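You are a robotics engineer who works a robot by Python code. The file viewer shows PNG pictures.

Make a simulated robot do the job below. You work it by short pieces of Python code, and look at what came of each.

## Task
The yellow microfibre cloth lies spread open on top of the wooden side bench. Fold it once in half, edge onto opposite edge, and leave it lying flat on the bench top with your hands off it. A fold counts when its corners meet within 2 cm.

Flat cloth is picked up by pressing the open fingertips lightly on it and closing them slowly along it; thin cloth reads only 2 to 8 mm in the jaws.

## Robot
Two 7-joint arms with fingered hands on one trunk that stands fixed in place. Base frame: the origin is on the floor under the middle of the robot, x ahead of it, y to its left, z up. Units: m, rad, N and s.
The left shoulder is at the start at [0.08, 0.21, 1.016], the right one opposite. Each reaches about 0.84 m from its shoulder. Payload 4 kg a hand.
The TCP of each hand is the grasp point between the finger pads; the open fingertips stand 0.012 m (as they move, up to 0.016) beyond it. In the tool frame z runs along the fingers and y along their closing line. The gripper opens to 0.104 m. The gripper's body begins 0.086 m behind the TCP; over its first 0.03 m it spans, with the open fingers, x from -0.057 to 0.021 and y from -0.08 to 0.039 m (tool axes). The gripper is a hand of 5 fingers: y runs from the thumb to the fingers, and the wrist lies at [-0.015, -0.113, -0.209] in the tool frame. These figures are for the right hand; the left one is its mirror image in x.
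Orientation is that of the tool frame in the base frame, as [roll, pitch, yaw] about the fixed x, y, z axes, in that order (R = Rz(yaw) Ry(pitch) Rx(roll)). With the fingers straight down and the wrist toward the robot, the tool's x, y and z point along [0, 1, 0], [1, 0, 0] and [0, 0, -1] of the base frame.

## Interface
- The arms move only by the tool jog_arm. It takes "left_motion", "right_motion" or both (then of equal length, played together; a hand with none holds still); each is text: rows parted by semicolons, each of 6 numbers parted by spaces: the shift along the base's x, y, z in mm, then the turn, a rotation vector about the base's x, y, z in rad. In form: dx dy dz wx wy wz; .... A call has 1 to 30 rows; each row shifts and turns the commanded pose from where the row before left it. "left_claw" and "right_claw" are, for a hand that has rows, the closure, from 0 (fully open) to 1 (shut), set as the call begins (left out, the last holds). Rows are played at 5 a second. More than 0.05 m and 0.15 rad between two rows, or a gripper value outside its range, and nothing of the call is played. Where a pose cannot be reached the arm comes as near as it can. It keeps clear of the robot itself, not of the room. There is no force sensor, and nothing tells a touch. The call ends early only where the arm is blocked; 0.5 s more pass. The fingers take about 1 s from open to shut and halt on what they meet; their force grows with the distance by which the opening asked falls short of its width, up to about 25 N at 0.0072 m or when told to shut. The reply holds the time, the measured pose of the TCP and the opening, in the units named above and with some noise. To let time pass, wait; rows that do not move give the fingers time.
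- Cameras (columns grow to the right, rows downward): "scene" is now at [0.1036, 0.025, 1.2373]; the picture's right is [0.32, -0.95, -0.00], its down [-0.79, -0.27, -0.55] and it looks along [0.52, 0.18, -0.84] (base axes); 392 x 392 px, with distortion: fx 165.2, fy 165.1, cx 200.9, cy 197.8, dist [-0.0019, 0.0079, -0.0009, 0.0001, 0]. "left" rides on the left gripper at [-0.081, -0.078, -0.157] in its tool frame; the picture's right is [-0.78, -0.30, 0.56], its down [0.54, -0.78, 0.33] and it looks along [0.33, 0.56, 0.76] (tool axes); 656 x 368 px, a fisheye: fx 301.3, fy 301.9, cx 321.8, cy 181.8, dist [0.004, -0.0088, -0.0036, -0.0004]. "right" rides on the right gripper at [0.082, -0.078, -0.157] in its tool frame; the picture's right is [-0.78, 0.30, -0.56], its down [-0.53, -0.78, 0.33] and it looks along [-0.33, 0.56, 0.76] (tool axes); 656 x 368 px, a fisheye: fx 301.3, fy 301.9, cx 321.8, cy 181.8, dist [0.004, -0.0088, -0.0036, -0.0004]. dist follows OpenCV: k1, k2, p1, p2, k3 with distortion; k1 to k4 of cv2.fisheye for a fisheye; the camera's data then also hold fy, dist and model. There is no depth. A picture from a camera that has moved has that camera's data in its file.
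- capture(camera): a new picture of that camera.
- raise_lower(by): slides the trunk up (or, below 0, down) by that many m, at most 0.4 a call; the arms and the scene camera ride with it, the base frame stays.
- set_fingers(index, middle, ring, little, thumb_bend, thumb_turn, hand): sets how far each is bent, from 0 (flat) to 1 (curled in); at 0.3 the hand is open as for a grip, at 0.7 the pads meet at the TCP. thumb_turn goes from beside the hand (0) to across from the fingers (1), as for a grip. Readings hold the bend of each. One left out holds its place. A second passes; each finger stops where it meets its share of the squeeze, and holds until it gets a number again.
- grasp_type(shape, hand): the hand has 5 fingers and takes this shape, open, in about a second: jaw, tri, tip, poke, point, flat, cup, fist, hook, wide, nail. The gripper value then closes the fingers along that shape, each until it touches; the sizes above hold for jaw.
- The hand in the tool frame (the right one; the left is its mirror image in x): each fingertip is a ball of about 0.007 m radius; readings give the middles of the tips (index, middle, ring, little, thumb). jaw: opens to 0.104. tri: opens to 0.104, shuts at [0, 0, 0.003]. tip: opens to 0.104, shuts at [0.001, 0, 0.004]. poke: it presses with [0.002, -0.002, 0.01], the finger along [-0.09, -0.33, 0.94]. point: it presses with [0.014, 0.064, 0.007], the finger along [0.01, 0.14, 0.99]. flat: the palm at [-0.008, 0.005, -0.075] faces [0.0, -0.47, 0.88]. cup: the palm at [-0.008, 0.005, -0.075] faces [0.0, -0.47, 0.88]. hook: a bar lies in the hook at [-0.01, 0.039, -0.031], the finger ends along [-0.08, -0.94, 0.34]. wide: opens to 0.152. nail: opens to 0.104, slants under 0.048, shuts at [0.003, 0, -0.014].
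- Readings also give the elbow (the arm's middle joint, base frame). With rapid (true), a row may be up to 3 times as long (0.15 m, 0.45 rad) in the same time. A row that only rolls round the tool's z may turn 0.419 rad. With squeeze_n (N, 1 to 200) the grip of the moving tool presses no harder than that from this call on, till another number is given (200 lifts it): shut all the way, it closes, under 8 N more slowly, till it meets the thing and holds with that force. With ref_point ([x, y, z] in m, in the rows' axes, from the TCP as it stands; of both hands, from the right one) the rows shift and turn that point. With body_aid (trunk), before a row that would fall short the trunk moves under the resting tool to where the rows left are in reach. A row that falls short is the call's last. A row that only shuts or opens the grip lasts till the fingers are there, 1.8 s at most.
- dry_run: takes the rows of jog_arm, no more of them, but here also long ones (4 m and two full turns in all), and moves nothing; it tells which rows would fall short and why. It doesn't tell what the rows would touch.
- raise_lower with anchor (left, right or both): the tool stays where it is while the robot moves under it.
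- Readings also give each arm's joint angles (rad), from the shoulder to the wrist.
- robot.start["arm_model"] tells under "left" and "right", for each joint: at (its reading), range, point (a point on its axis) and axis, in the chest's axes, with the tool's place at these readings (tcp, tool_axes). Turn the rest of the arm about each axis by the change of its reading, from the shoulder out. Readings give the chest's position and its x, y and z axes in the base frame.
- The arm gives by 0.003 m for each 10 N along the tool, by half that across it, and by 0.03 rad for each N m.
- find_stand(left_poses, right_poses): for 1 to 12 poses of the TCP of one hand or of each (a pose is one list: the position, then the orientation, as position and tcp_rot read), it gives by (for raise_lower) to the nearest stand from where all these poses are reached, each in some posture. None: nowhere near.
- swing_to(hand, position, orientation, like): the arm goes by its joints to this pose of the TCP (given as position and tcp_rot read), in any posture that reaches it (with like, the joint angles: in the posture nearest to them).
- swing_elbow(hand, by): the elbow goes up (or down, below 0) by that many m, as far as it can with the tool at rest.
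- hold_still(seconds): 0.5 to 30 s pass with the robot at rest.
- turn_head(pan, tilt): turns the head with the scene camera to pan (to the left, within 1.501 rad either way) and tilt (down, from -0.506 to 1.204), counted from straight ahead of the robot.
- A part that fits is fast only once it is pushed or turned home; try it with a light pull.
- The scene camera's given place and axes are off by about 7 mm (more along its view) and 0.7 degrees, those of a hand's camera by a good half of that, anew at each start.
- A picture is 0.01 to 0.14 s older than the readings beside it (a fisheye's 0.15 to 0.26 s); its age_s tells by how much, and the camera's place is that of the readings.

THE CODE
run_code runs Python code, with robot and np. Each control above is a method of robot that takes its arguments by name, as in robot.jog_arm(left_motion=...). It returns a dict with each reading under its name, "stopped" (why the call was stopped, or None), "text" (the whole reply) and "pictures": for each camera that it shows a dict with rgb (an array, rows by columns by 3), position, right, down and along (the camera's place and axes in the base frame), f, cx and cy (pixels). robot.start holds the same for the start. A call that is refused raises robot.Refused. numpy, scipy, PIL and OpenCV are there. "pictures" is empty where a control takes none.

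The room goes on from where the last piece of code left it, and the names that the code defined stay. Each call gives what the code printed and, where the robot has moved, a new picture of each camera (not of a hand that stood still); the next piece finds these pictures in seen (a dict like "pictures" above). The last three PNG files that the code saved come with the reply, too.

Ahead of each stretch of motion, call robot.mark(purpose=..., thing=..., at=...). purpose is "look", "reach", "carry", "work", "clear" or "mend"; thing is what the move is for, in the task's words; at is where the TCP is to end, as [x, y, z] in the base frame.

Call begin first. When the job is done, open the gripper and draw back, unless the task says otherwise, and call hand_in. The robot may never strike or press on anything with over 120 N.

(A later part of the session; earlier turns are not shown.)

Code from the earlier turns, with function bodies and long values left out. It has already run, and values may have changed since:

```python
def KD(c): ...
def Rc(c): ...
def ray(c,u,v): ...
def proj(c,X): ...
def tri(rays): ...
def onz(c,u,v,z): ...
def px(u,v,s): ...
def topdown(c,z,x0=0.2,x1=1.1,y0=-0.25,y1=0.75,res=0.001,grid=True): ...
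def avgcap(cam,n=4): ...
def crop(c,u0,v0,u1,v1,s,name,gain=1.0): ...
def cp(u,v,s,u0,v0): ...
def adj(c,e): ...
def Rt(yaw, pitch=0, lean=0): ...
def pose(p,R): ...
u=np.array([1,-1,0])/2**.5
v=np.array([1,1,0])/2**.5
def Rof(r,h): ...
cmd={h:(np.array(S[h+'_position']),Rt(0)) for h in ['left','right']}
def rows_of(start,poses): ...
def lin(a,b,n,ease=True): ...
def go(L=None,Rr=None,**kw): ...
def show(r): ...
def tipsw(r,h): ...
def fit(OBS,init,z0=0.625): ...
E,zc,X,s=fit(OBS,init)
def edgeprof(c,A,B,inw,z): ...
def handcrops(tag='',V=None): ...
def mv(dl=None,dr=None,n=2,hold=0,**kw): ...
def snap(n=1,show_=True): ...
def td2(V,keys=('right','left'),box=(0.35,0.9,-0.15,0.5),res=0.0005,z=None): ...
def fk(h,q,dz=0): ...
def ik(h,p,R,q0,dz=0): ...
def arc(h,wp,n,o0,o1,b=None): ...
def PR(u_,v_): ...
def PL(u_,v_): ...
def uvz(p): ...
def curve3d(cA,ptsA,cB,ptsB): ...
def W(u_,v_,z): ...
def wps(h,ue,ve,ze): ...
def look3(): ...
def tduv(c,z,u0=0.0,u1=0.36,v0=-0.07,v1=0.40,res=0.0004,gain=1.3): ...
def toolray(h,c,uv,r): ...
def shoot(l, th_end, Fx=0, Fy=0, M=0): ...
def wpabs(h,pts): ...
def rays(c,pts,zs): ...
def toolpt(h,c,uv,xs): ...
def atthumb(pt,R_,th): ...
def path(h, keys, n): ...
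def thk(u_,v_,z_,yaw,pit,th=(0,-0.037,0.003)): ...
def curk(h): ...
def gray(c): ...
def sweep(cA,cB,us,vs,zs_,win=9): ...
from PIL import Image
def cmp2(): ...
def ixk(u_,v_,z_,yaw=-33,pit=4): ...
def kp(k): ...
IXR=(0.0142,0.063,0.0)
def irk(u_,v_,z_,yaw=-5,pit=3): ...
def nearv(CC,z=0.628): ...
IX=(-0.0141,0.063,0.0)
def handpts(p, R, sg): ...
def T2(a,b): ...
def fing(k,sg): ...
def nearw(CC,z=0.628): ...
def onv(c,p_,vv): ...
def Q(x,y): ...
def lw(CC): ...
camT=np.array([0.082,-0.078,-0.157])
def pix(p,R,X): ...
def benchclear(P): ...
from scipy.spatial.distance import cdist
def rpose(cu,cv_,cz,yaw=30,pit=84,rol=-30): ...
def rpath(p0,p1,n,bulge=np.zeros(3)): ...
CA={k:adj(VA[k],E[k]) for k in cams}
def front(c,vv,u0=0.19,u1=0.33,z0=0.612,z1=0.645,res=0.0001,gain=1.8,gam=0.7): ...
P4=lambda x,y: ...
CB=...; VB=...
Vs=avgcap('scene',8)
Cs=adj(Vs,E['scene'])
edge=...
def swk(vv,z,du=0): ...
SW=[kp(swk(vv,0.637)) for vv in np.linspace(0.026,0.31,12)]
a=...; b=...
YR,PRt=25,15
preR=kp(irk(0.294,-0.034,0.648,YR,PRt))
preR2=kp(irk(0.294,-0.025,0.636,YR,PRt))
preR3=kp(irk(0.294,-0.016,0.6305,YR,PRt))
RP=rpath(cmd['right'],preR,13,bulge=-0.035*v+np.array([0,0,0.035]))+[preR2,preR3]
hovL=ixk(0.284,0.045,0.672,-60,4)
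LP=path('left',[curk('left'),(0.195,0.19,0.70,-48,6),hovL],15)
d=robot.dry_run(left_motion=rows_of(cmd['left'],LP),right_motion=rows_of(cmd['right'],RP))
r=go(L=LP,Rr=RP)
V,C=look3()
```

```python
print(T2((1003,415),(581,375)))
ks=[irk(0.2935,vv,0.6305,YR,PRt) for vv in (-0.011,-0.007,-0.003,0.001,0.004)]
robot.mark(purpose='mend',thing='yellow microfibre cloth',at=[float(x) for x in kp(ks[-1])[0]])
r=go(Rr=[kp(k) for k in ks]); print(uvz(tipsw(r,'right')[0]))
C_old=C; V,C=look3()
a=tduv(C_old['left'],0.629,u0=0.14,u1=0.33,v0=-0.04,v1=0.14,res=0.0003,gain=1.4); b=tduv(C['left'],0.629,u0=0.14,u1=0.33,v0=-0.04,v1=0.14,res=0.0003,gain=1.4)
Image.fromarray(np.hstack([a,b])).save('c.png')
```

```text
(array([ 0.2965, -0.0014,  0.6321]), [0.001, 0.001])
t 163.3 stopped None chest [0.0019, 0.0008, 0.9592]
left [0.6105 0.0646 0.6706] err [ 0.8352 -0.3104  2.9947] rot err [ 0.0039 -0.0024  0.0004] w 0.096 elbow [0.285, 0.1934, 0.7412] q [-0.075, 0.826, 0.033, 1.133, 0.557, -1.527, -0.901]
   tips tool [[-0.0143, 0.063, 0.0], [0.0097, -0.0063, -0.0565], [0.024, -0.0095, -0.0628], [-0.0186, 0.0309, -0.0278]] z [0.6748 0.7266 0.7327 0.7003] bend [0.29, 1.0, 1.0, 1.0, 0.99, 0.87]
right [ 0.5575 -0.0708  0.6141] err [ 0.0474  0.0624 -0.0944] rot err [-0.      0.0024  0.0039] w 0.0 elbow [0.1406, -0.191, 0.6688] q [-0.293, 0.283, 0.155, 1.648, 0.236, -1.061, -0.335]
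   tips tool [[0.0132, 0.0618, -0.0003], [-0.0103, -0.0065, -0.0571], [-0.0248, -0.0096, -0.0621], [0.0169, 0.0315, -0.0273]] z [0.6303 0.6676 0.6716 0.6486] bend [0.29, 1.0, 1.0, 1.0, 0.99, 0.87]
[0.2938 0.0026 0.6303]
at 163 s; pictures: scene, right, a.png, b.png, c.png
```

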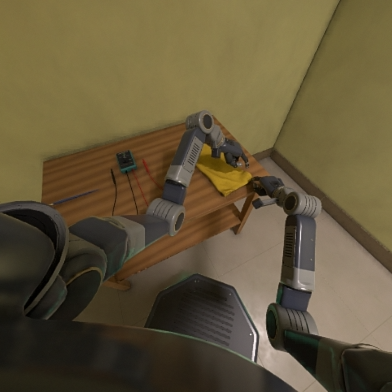

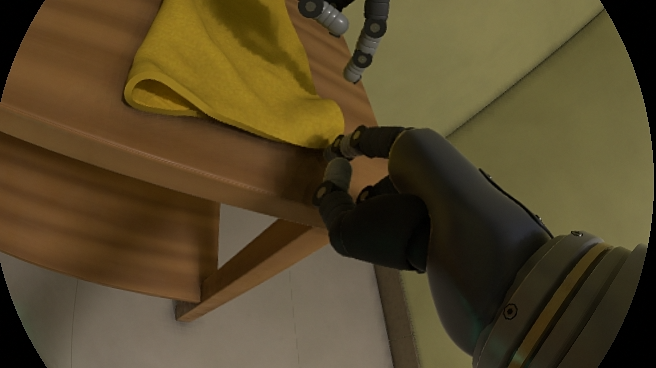

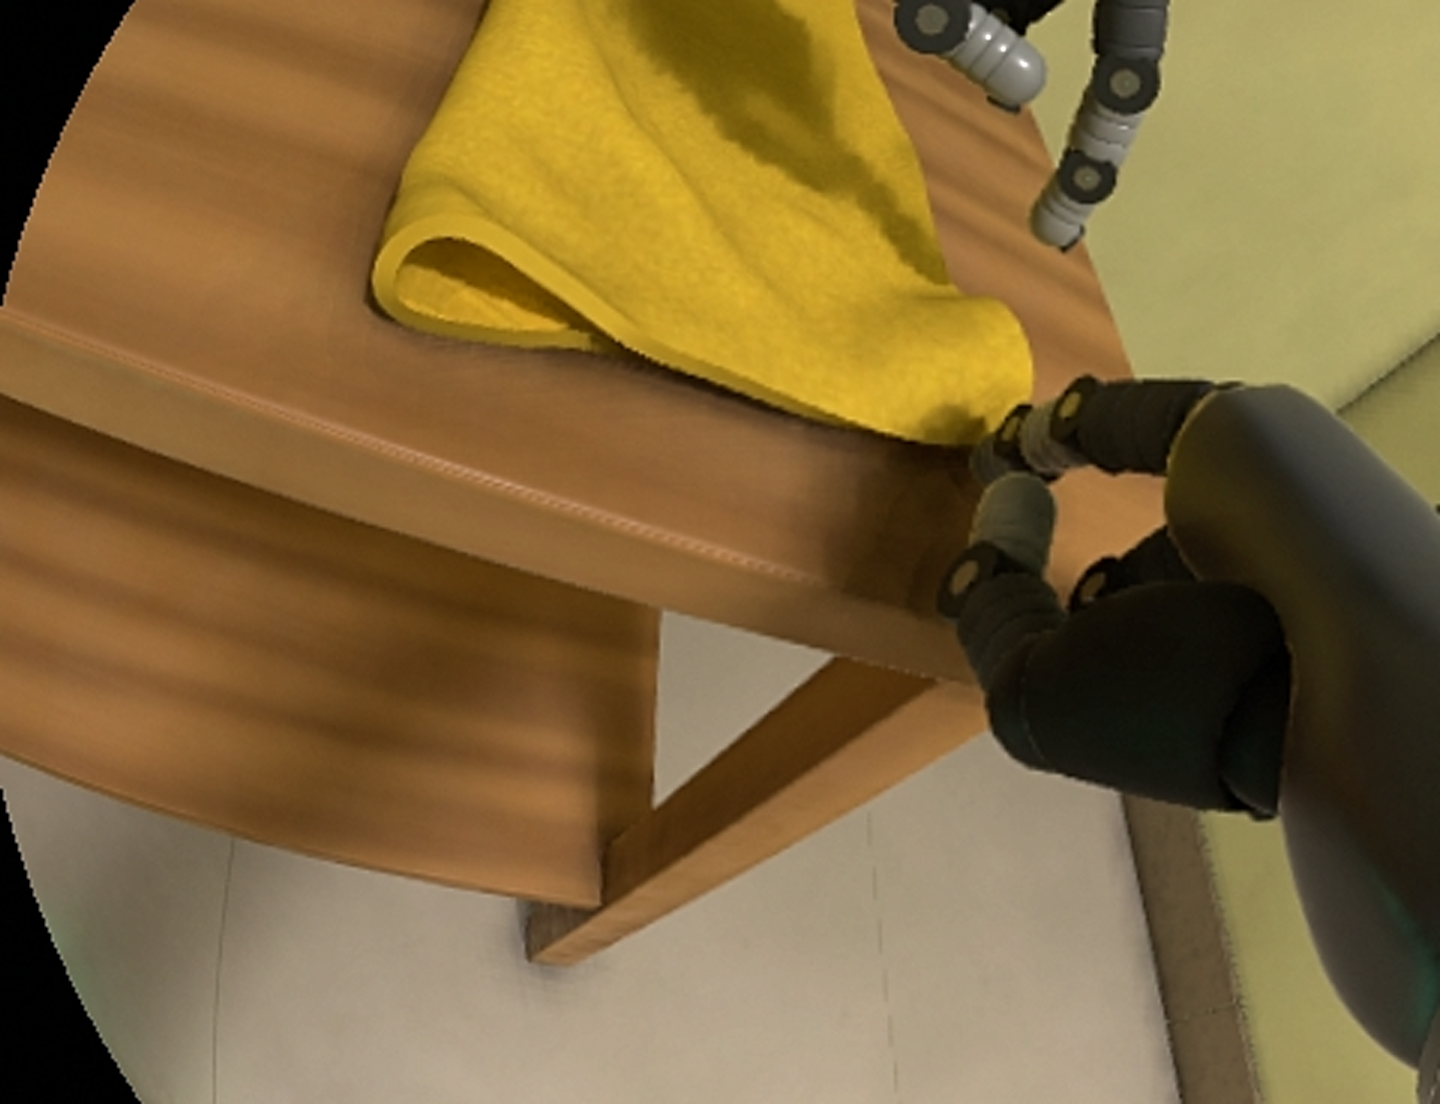

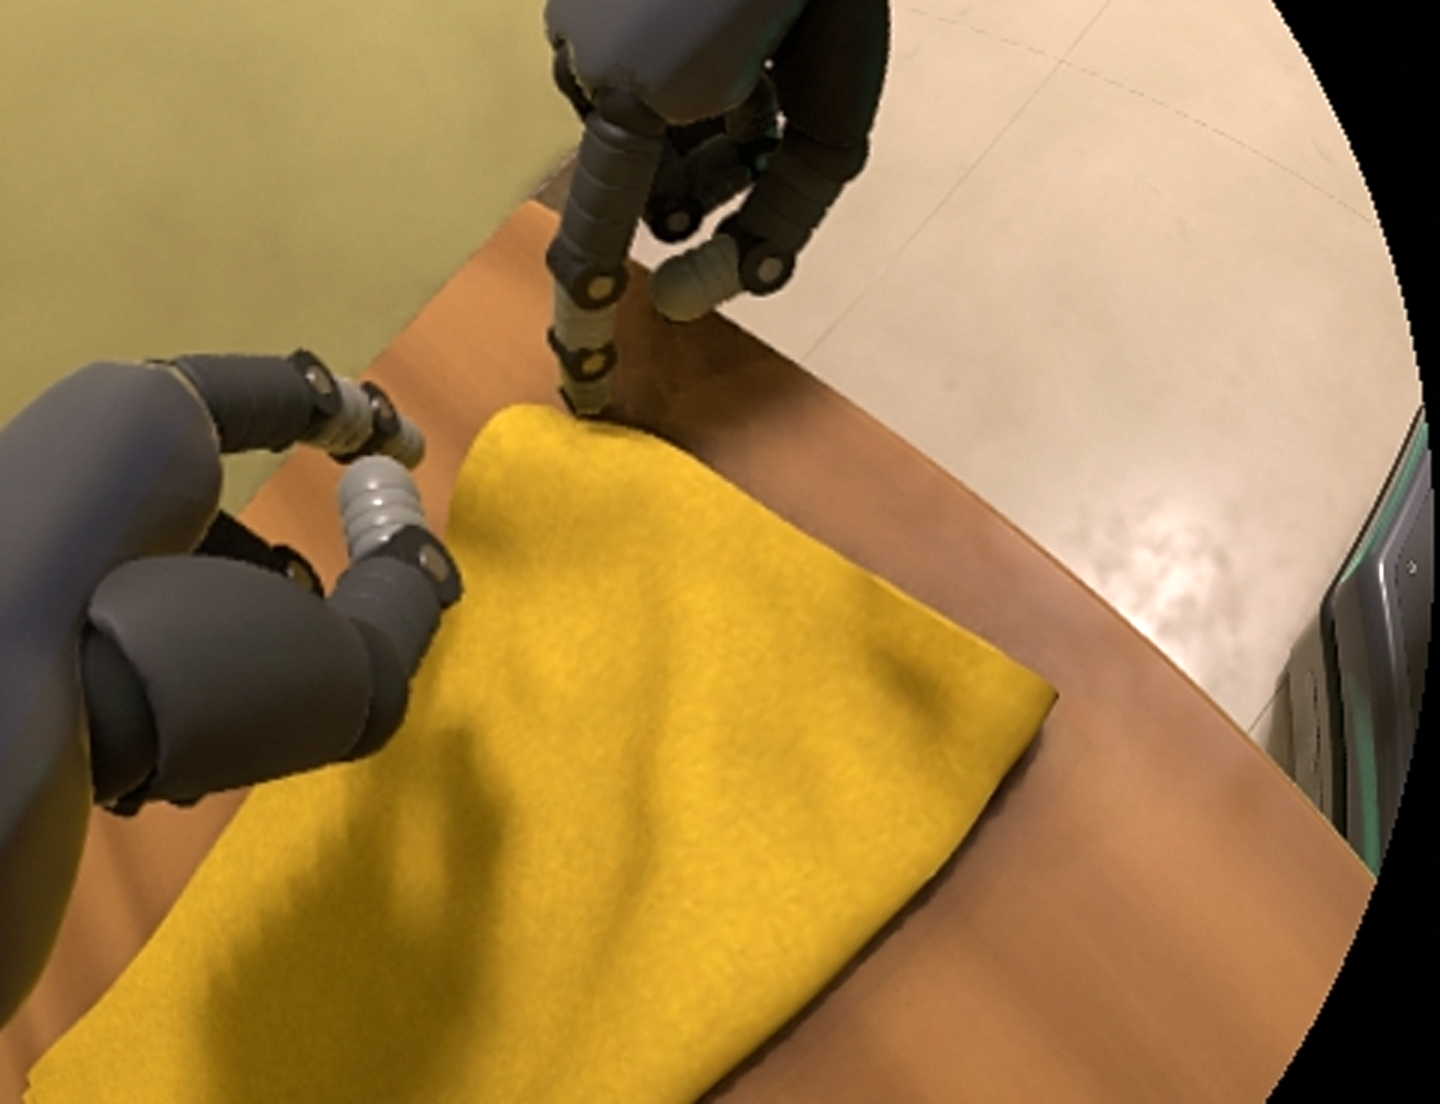

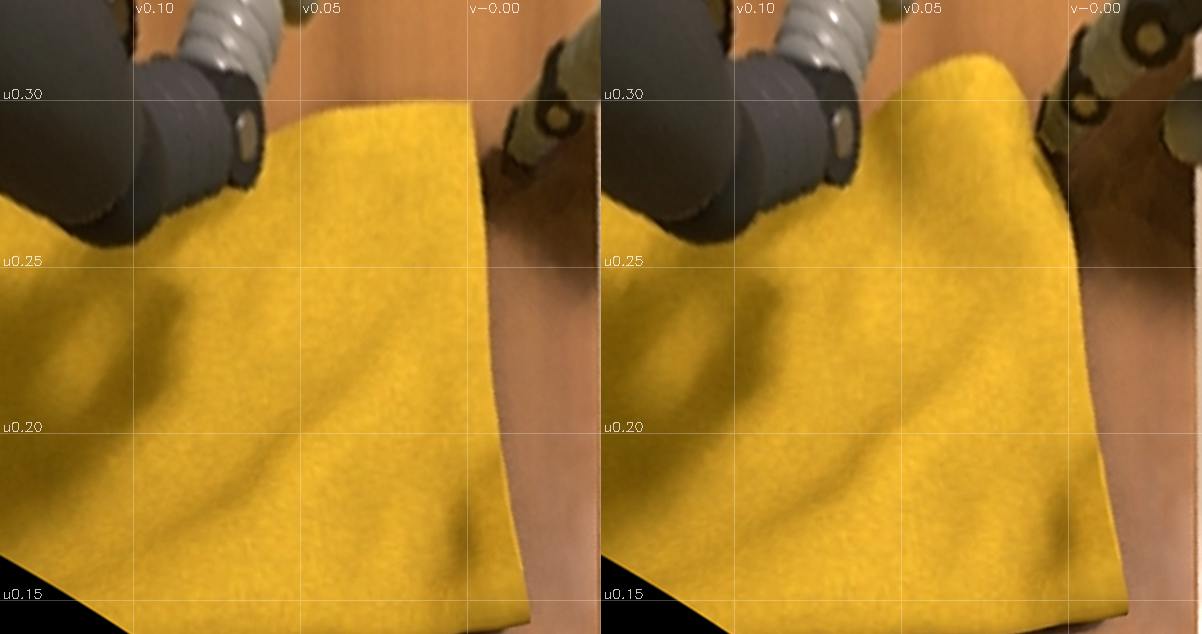

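```python
print('crest',T2((1005,298),(515,403)), T2((1020,320),(535,404)))
print('right tip seen',T2((992,460),(588,400)), 'left tip seen',T2((1052,222),(403,448)), uvz(tipsw(r,'left')[0]))
crop(V['right'],270,80,370,170,11,'a.png',1.8); crop(V['left'],310,100,410,190,11,'b.png',1.3)
```

```text
crest (array([0.2726, 0.019 , 0.6647]), [0.001, 0.001]) (array([0.2751, 0.0155, 0.6615]), [0.0021, 0.0021])
right tip seen (array([0.2911, 0.0039, 0.6303]), [0.0014, 0.0014]) left tip seen (array([0.2822, 0.045 , 0.675 ]), [0.001, 0.001]) [0.2848 0.0452 0.6748]
at 163 s; pictures: a.png, b.png
```

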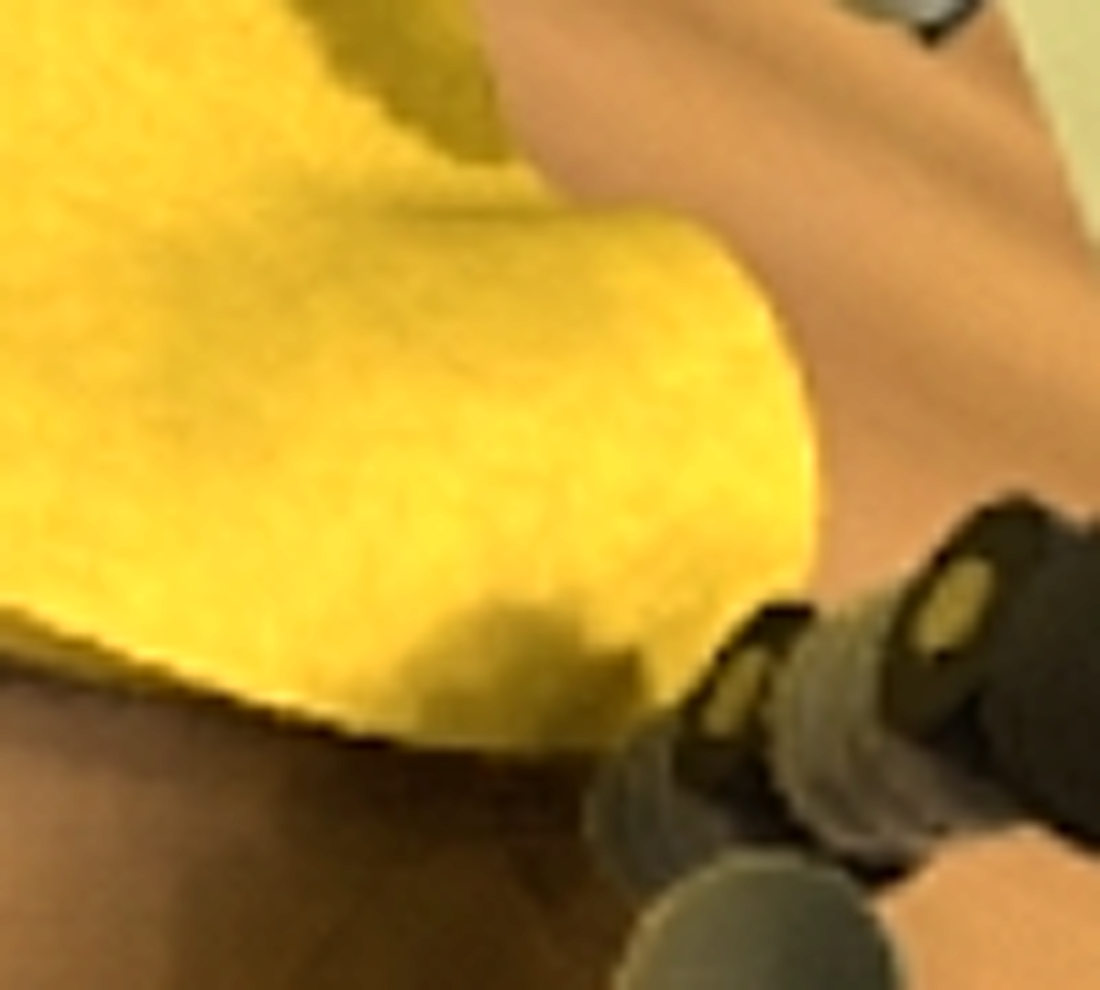

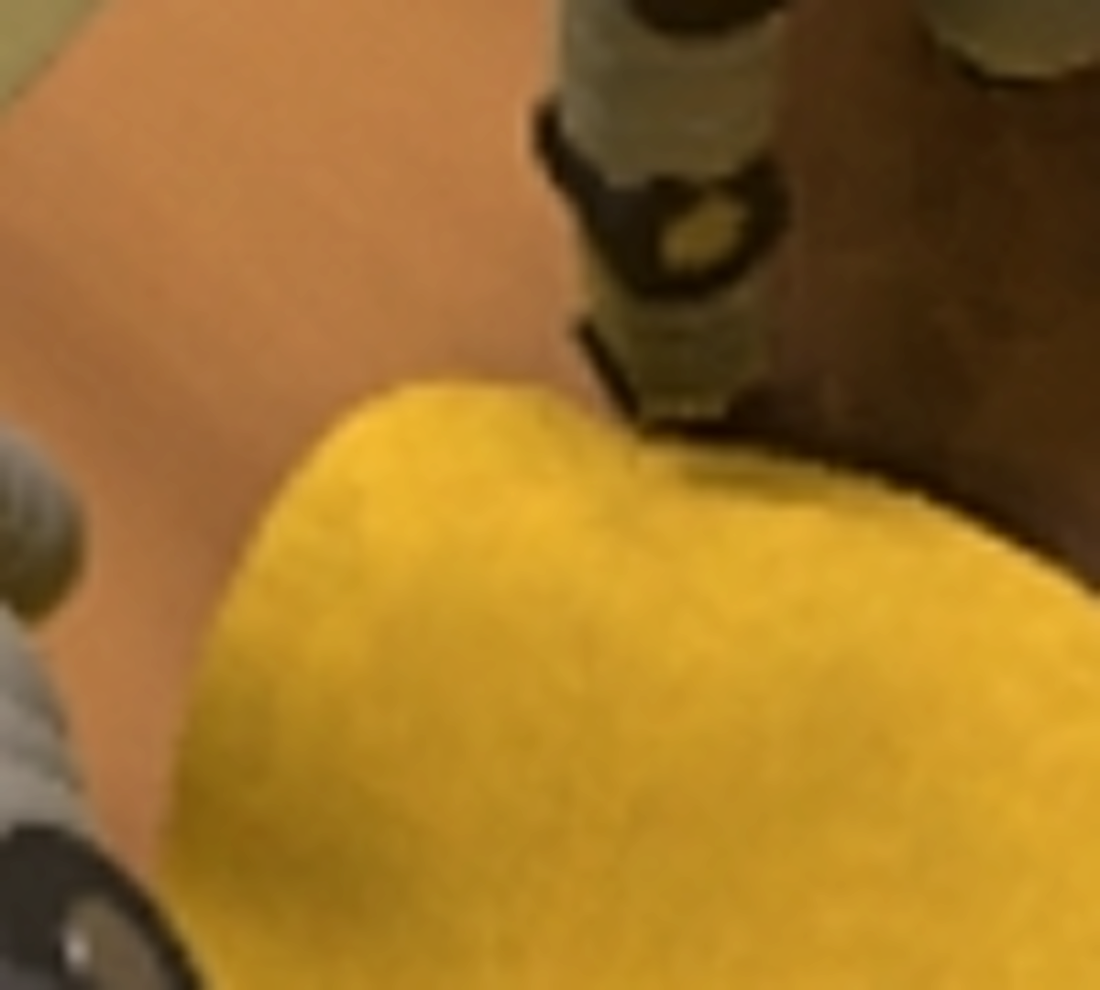

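```python
def onu(c,p,uu):
    o,d_=ray(c,*p)[:2]; return uvz(o+d_*((uu-uvz(o)[0])/(d_@u))).round(4).tolist()
print(uvz(C['left']['position']),uvz(C['right']['position']))
for uu in (0.285,0.295):
    print('R',[onu(C['right'],PR(*p),uu) for p in [(1025,395),(1033,370),(1028,335),(1015,312),(1000,297)]])
    print('L',[onu(C['left'],PL(*p),uu) for p in [(572,415),(550,406),(520,403),(495,415),(470,445),(455,490),(448,525)]])
```

```text
[0.119  0.0196 0.816 ] [ 0.1685 -0.1394  0.7483]
R [[0.285, 0.0047, 0.6521], [0.285, 0.0095, 0.6562], [0.285, 0.0206, 0.6574], [0.285, 0.0314, 0.6553], [0.285, 0.0411, 0.6518]]
L [[0.285, 0.0105, 0.6354], [0.285, 0.013, 0.644], [0.285, 0.018, 0.6528], [0.285, 0.0246, 0.6563], [0.285, 0.0345, 0.6554], [0.285, 0.0462, 0.6481], [0.285, 0.0549, 0.6408]]
R [[0.295, 0.0171, 0.6439], [0.295, 0.0222, 0.6483], [0.295, 0.0344, 0.6496], [0.295, 0.0461, 0.6474], [0.295, 0.0566, 0.6435]]
L [[0.295, 0.0099, 0.6245], [0.295, 0.0126, 0.6336], [0.295, 0.0179, 0.6429], [0.295, 0.0249, 0.6466], [0.295, 0.0354, 0.6457], [0.295, 0.0478, 0.638], [0.295, 0.0571, 0.6303]]
at 163 s; pictures: none, as the robot has not moved
```

```python
pts=[(0.283,0.030,0.671),(0.282,0.017,0.666),(0.282,0.013,0.658),(0.282,0.015,0.652),(0.282,0.020,0.647),(0.282,0.025,0.642),(0.282,0.029,0.638),(0.282,0.032,0.6355)]
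ks=[ixk(*p,-60,4) for p in pts]
print([round(cdist(handpts(*kp(k),-1),handpts(*cmd['right'],1)).min(),4) for k in ks])
robot.mark(purpose='mend',thing='yellow microfibre cloth',at=[float(x) for x in kp(ks[-1])[0]])
r=go(L=[kp(k) for k in ks]); print(uvz(tipsw(r,'left')[0]))
V,C=look3()
```

```text
[np.float64(0.0418), np.float64(0.0284), np.float64(0.0223), np.float64(0.0218), np.float64(0.0244), np.float64(0.0268), np.float64(0.0287), np.float64(0.0309)]
t 165.2 stopped None chest [0.0018, 0.0009, 0.9592]
left [0.5995 0.056  0.6322] err [ 0.4418 -1.1323  1.0947] rot err [ 0.0029 -0.0006  0.0004] w 0.096 elbow [0.2673, 0.1934, 0.7245] q [-0.093, 0.74, 0.028, 1.143, 0.559, -1.454, -0.923]
   tips tool [[-0.0143, 0.063, 0.0], [0.0097, -0.0063, -0.0565], [0.024, -0.0095, -0.0628], [-0.0186, 0.0309, -0.0278]] z [0.6364 0.6882 0.6943 0.662 ] bend [0.29, 1.0, 1.0, 1.0, 0.99, 0.87]
right [ 0.5574 -0.071   0.614 ] err [-0.0526 -0.1376 -0.1944] rot err [-0.      0.0024  0.0039] w 0.0 elbow [0.1406, -0.191, 0.6688] q [-0.291, 0.283, 0.155, 1.648, 0.236, -1.061, -0.335]
   tips tool [[0.0132, 0.0618, -0.0003], [-0.0103, -0.0065, -0.0571], [-0.0248, -0.0096, -0.0621], [0.0169, 0.0315, -0.0273]] z [0.6302 0.6675 0.6715 0.6485] bend [0.29, 1.0, 1.0, 1.0, 0.99, 0.87]
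[0.2831 0.0313 0.6364]
at 165 s; pictures: scene, left, a.png, b.png, c.png
```

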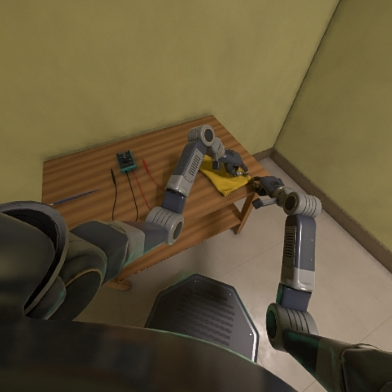

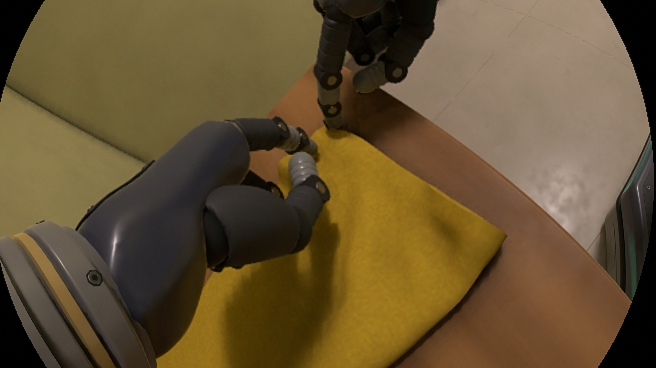

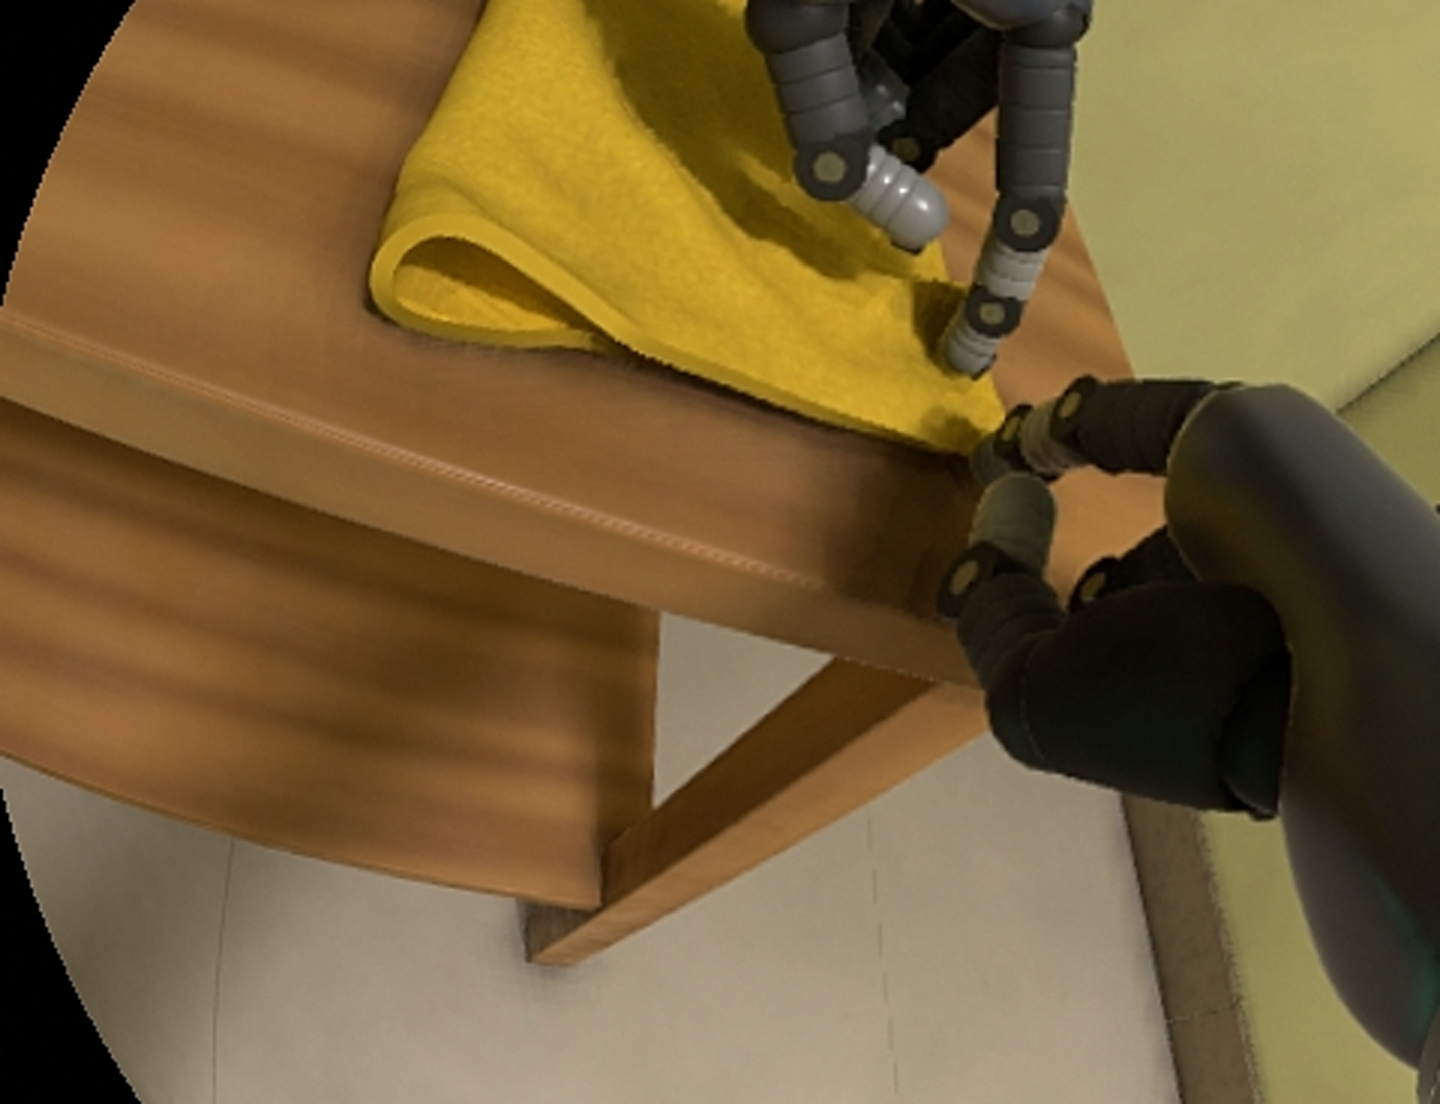

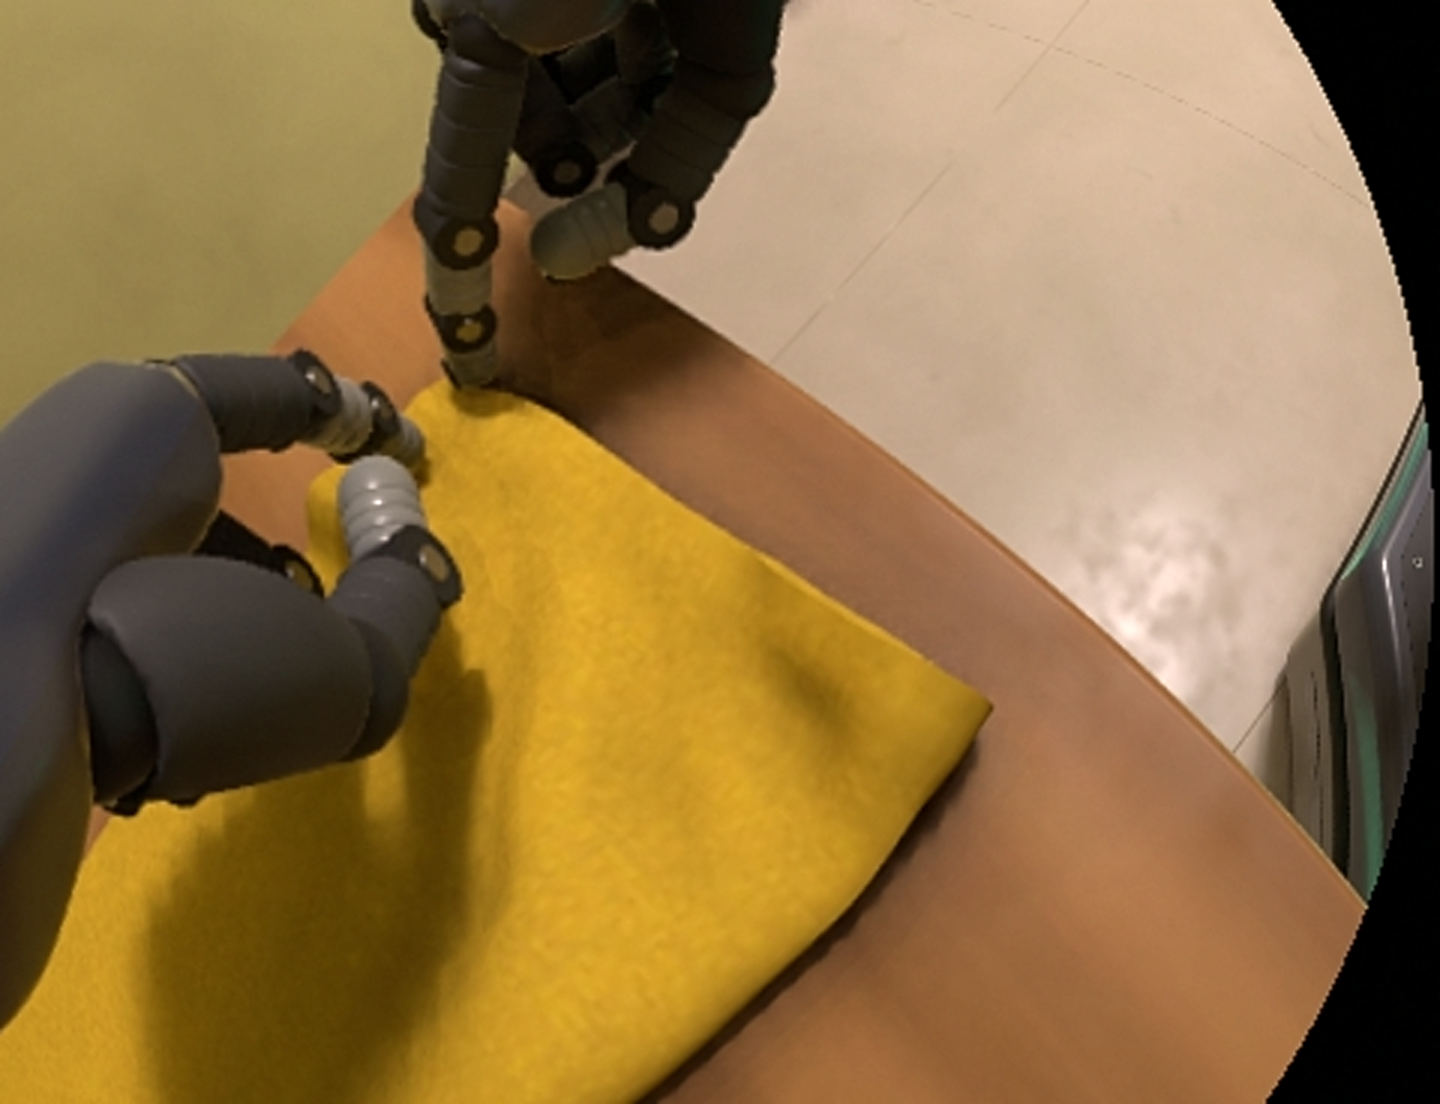

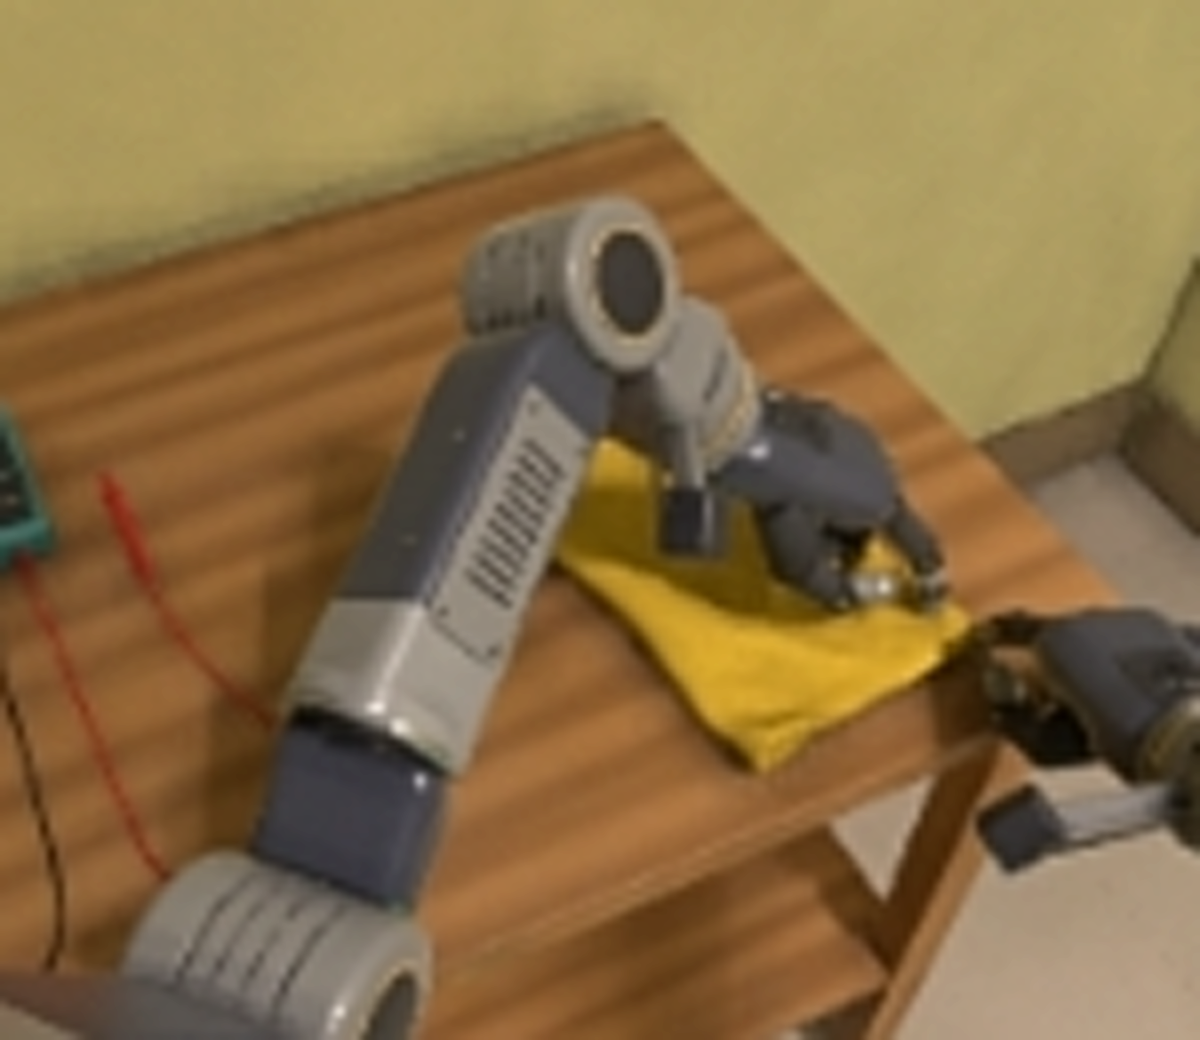

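```python
C_old=C
pts=[(0.282,0.036,0.636),(0.2815,0.040,0.636),(0.281,0.044,0.6355)]
ks=[ixk(*p,-60,4) for p in pts]
robot.mark(purpose='mend',thing='yellow microfibre cloth',at=[float(x) for x in kp(ks[-1])[0]])
r=go(L=[kp(k) for k in ks]); print(uvz(tipsw(r,'left')[0]))
V,C=look3()
a=tduv(C_old['left'],0.629,u0=0.2,u1=0.33,v0=-0.03,v1=0.10,res=0.0002,gain=1.4); b=tduv(C['left'],0.629,u0=0.2,u1=0.33,v0=-0.03,v1=0.10,res=0.0002,gain=1.4)
Image.fromarray(np.hstack([a,b])).save('c.png')
crop(V['right'],260,70,370,170,10,'a.png',1.8)
```

```text
t 166.4 stopped None chest [0.0018, 0.0008, 0.9592]
left [0.6076 0.067  0.6344] err [0.7636 0.6753 3.2947] rot err [ 0.0039 -0.0024  0.0004] w 0.096 elbow [0.2717, 0.1947, 0.7291] q [-0.073, 0.768, 0.033, 1.101, 0.564, -1.452, -0.949]
   tips tool [[-0.0143, 0.063, 0.0], [0.0097, -0.0063, -0.0565], [0.024, -0.0095, -0.0628], [-0.0186, 0.0309, -0.0278]] z [0.6386 0.6904 0.6965 0.6641] bend [0.29, 1.0, 1.0, 1.0, 0.99, 0.87]
right [ 0.5574 -0.071   0.614 ] err [-0.0526 -0.1376 -0.1944] rot err [-0.      0.0024  0.0039] w 0.0 elbow [0.1406, -0.191, 0.6688] q [-0.291, 0.283, 0.155, 1.648, 0.236, -1.061, -0.335]
   tips tool [[0.0132, 0.0618, -0.0003], [-0.0103, -0.0065, -0.0571], [-0.0248, -0.0096, -0.0621], [0.0169, 0.0315, -0.0273]] z [0.6302 0.6675 0.6715 0.6485] bend [0.29, 1.0, 1.0, 1.0, 0.99, 0.87]
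[0.281  0.0448 0.6386]
at 166 s; pictures: scene, left, b.png, c.png, a.png
```

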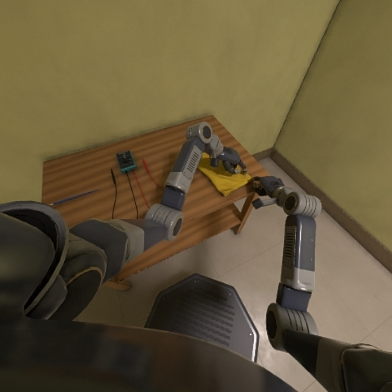

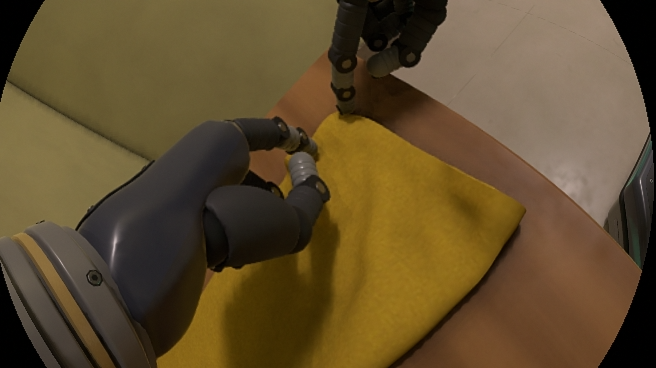

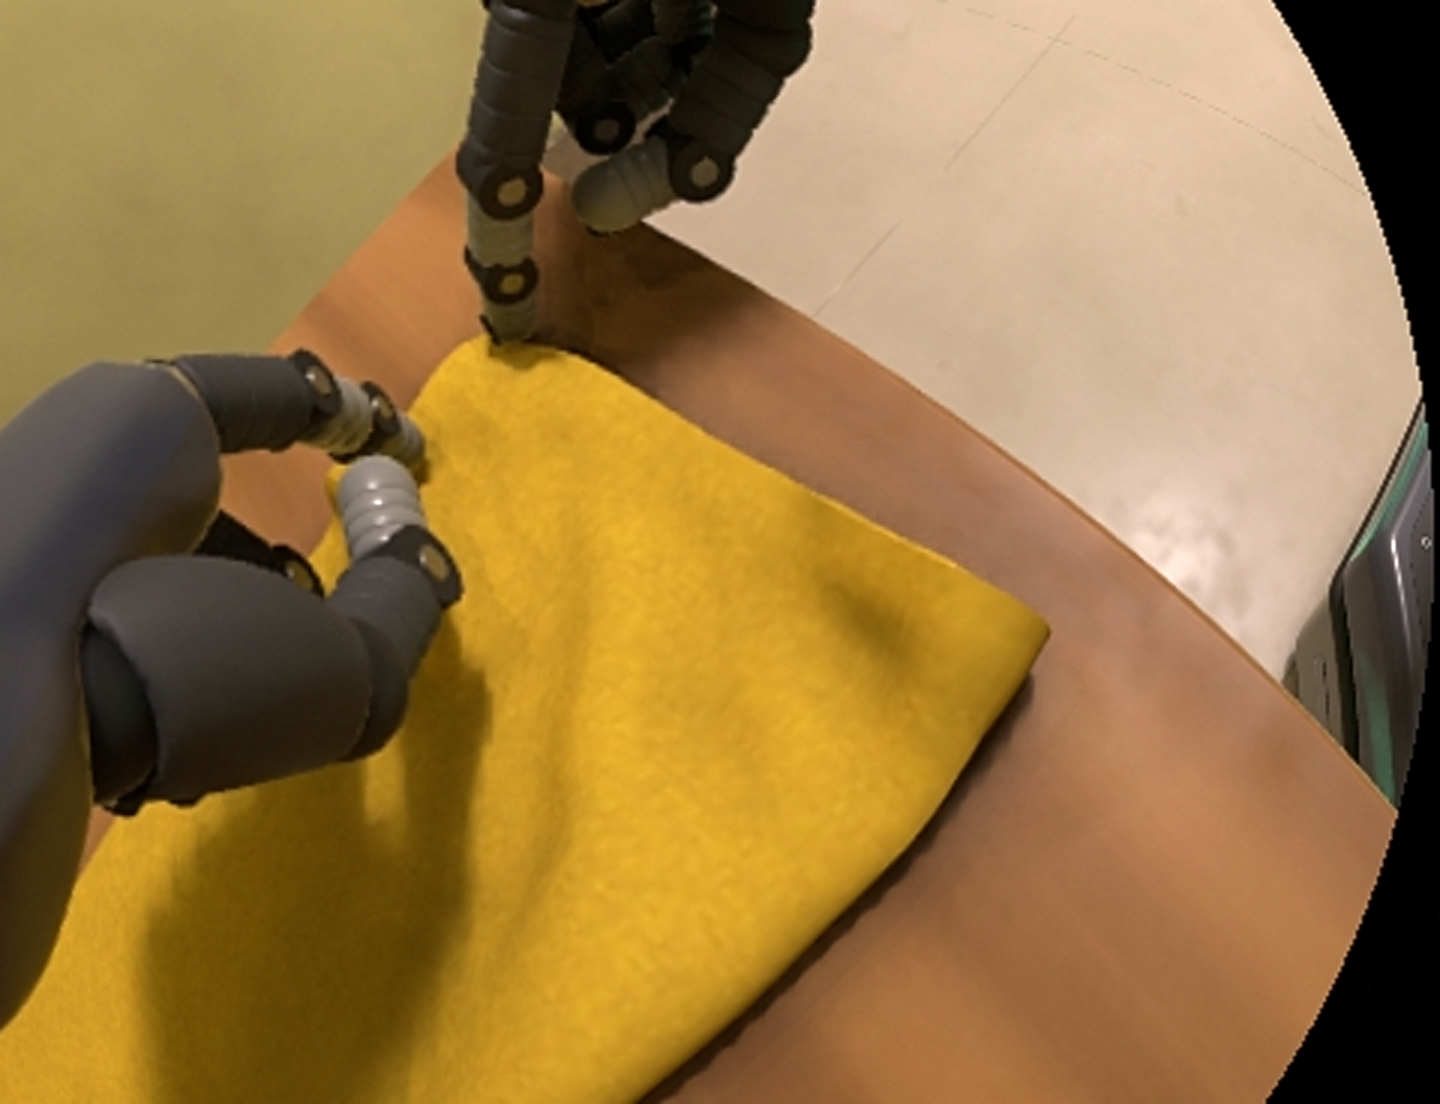

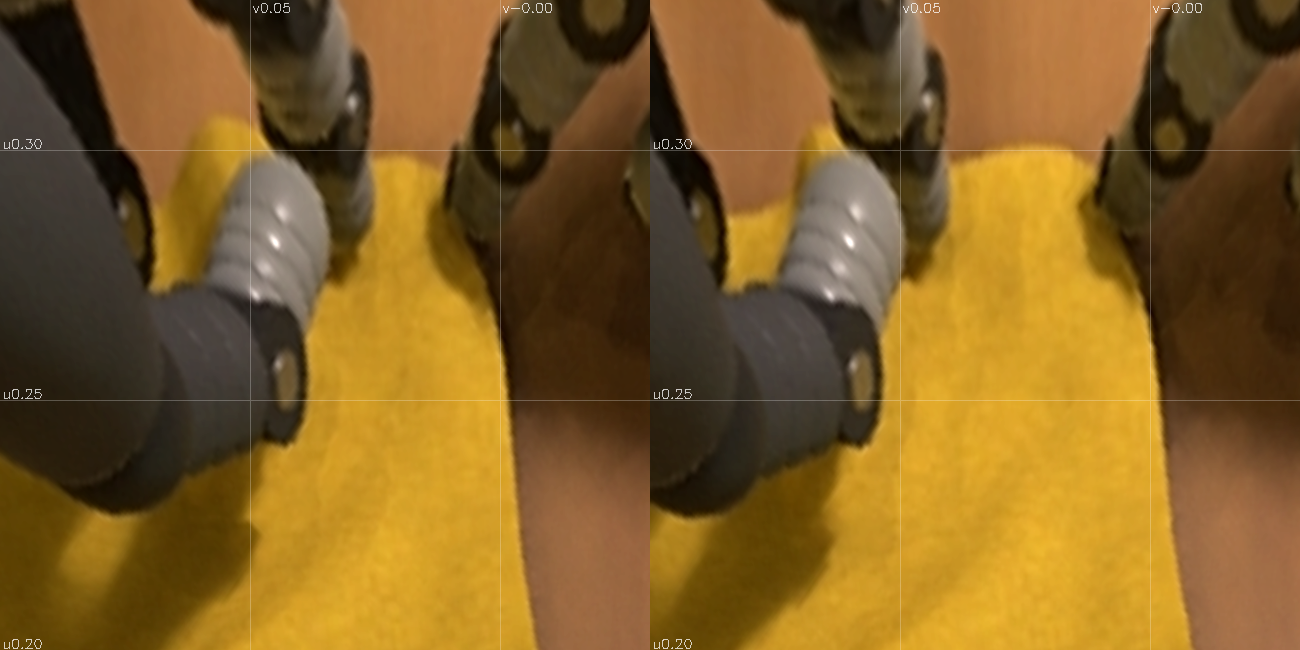

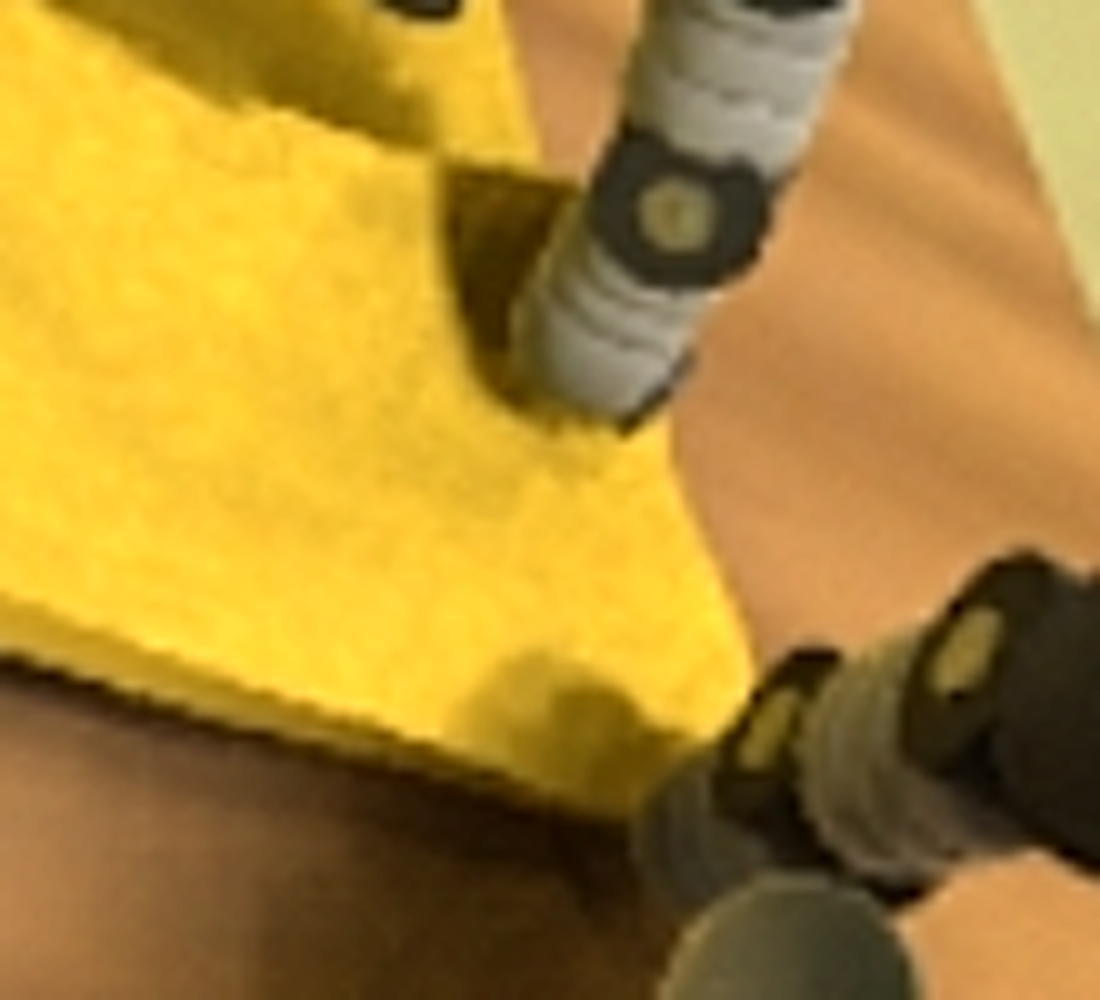

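```python
kl=[ixk(0.281,0.046,0.633,-60,4),ixk(0.281,0.048,0.631,-60,4)]+[ixk(0.281,0.048,0.631,-60,4)]*7
r0=irk(0.2935,0.004,0.6305,YR,PRt)
kr=[r0,r0,r0,irk(0.293,0.000,0.635,YR,PRt),irk(0.291,0.002,0.643,YR,PRt),irk(0.286,0.013,0.646,YR,PRt),irk(0.284,0.020,0.641,YR,PRt),irk(0.284,0.020,0.635,YR,PRt),irk(0.284,0.020,0.631,YR,PRt)]
print([round(cdist(handpts(*kp(a),-1),handpts(*kp(b),1)).min(),4) for a,b in zip(kl,kr)])
robot.mark(purpose='mend',thing='yellow microfibre cloth',at=[float(x) for x in kp(kr[-1])[0]])
r=go(L=[kp(k) for k in kl],Rr=[kp(k) for k in kr]); print(uvz(tipsw(r,'left')[0]),uvz(tipsw(r,'right')[0]))
V,C=look3()
b=tduv(C['left'],0.629,u0=0.13,u1=0.33,v0=-0.03,v1=0.17,res=0.0002,gain=1.4)
Image.fromarray(b).save('c.png')
```

```text
[np.float64(0.0441), np.float64(0.0459), np.float64(0.0459), np.float64(0.0498), np.float64(0.0488), np.float64(0.0373), np.float64(0.03), np.float64(0.0286), np.float64(0.0283)]
t 168.7 stopped None chest [0.0015, 0.0008, 0.9593]
left [0.6098 0.0688 0.6299] err [ 0.1352 -0.3531  3.2947] rot err [ 0.0039 -0.0024  0.0004] w 0.096 elbow [0.2745, 0.1944, 0.7283] q [-0.068, 0.771, 0.035, 1.08, 0.567, -1.442, -0.965]
   tips tool [[-0.0141, 0.0629, 0.0004], [0.0097, -0.0063, -0.0565], [0.024, -0.0095, -0.0628], [-0.0186, 0.0309, -0.0278]] z [0.6337 0.6859 0.692  0.6596] bend [0.29, 1.0, 1.0, 1.0, 0.99, 0.87]
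right [ 0.5605 -0.0524  0.6154] err [-1.5488  0.4312  0.7056] rot err [ 0.0035 -0.0004  0.0039] w 0.0 elbow [0.149, -0.1854, 0.6653] q [-0.323, 0.305, 0.134, 1.62, 0.195, -1.04, -0.283]
   tips tool [[0.014, 0.0627, 0.0001], [-0.0103, -0.0065, -0.0571], [-0.0248, -0.0096, -0.0621], [0.0169, 0.0315, -0.0273]] z [0.6317 0.6688 0.6728 0.65  ] bend [0.28, 1.0, 1.0, 1.0, 0.99, 0.87]
[0.2813 0.0479 0.6337] [0.2825 0.0189 0.6317]
at 169 s; pictures: scene, right, left, a.png, b.png, c.png
```

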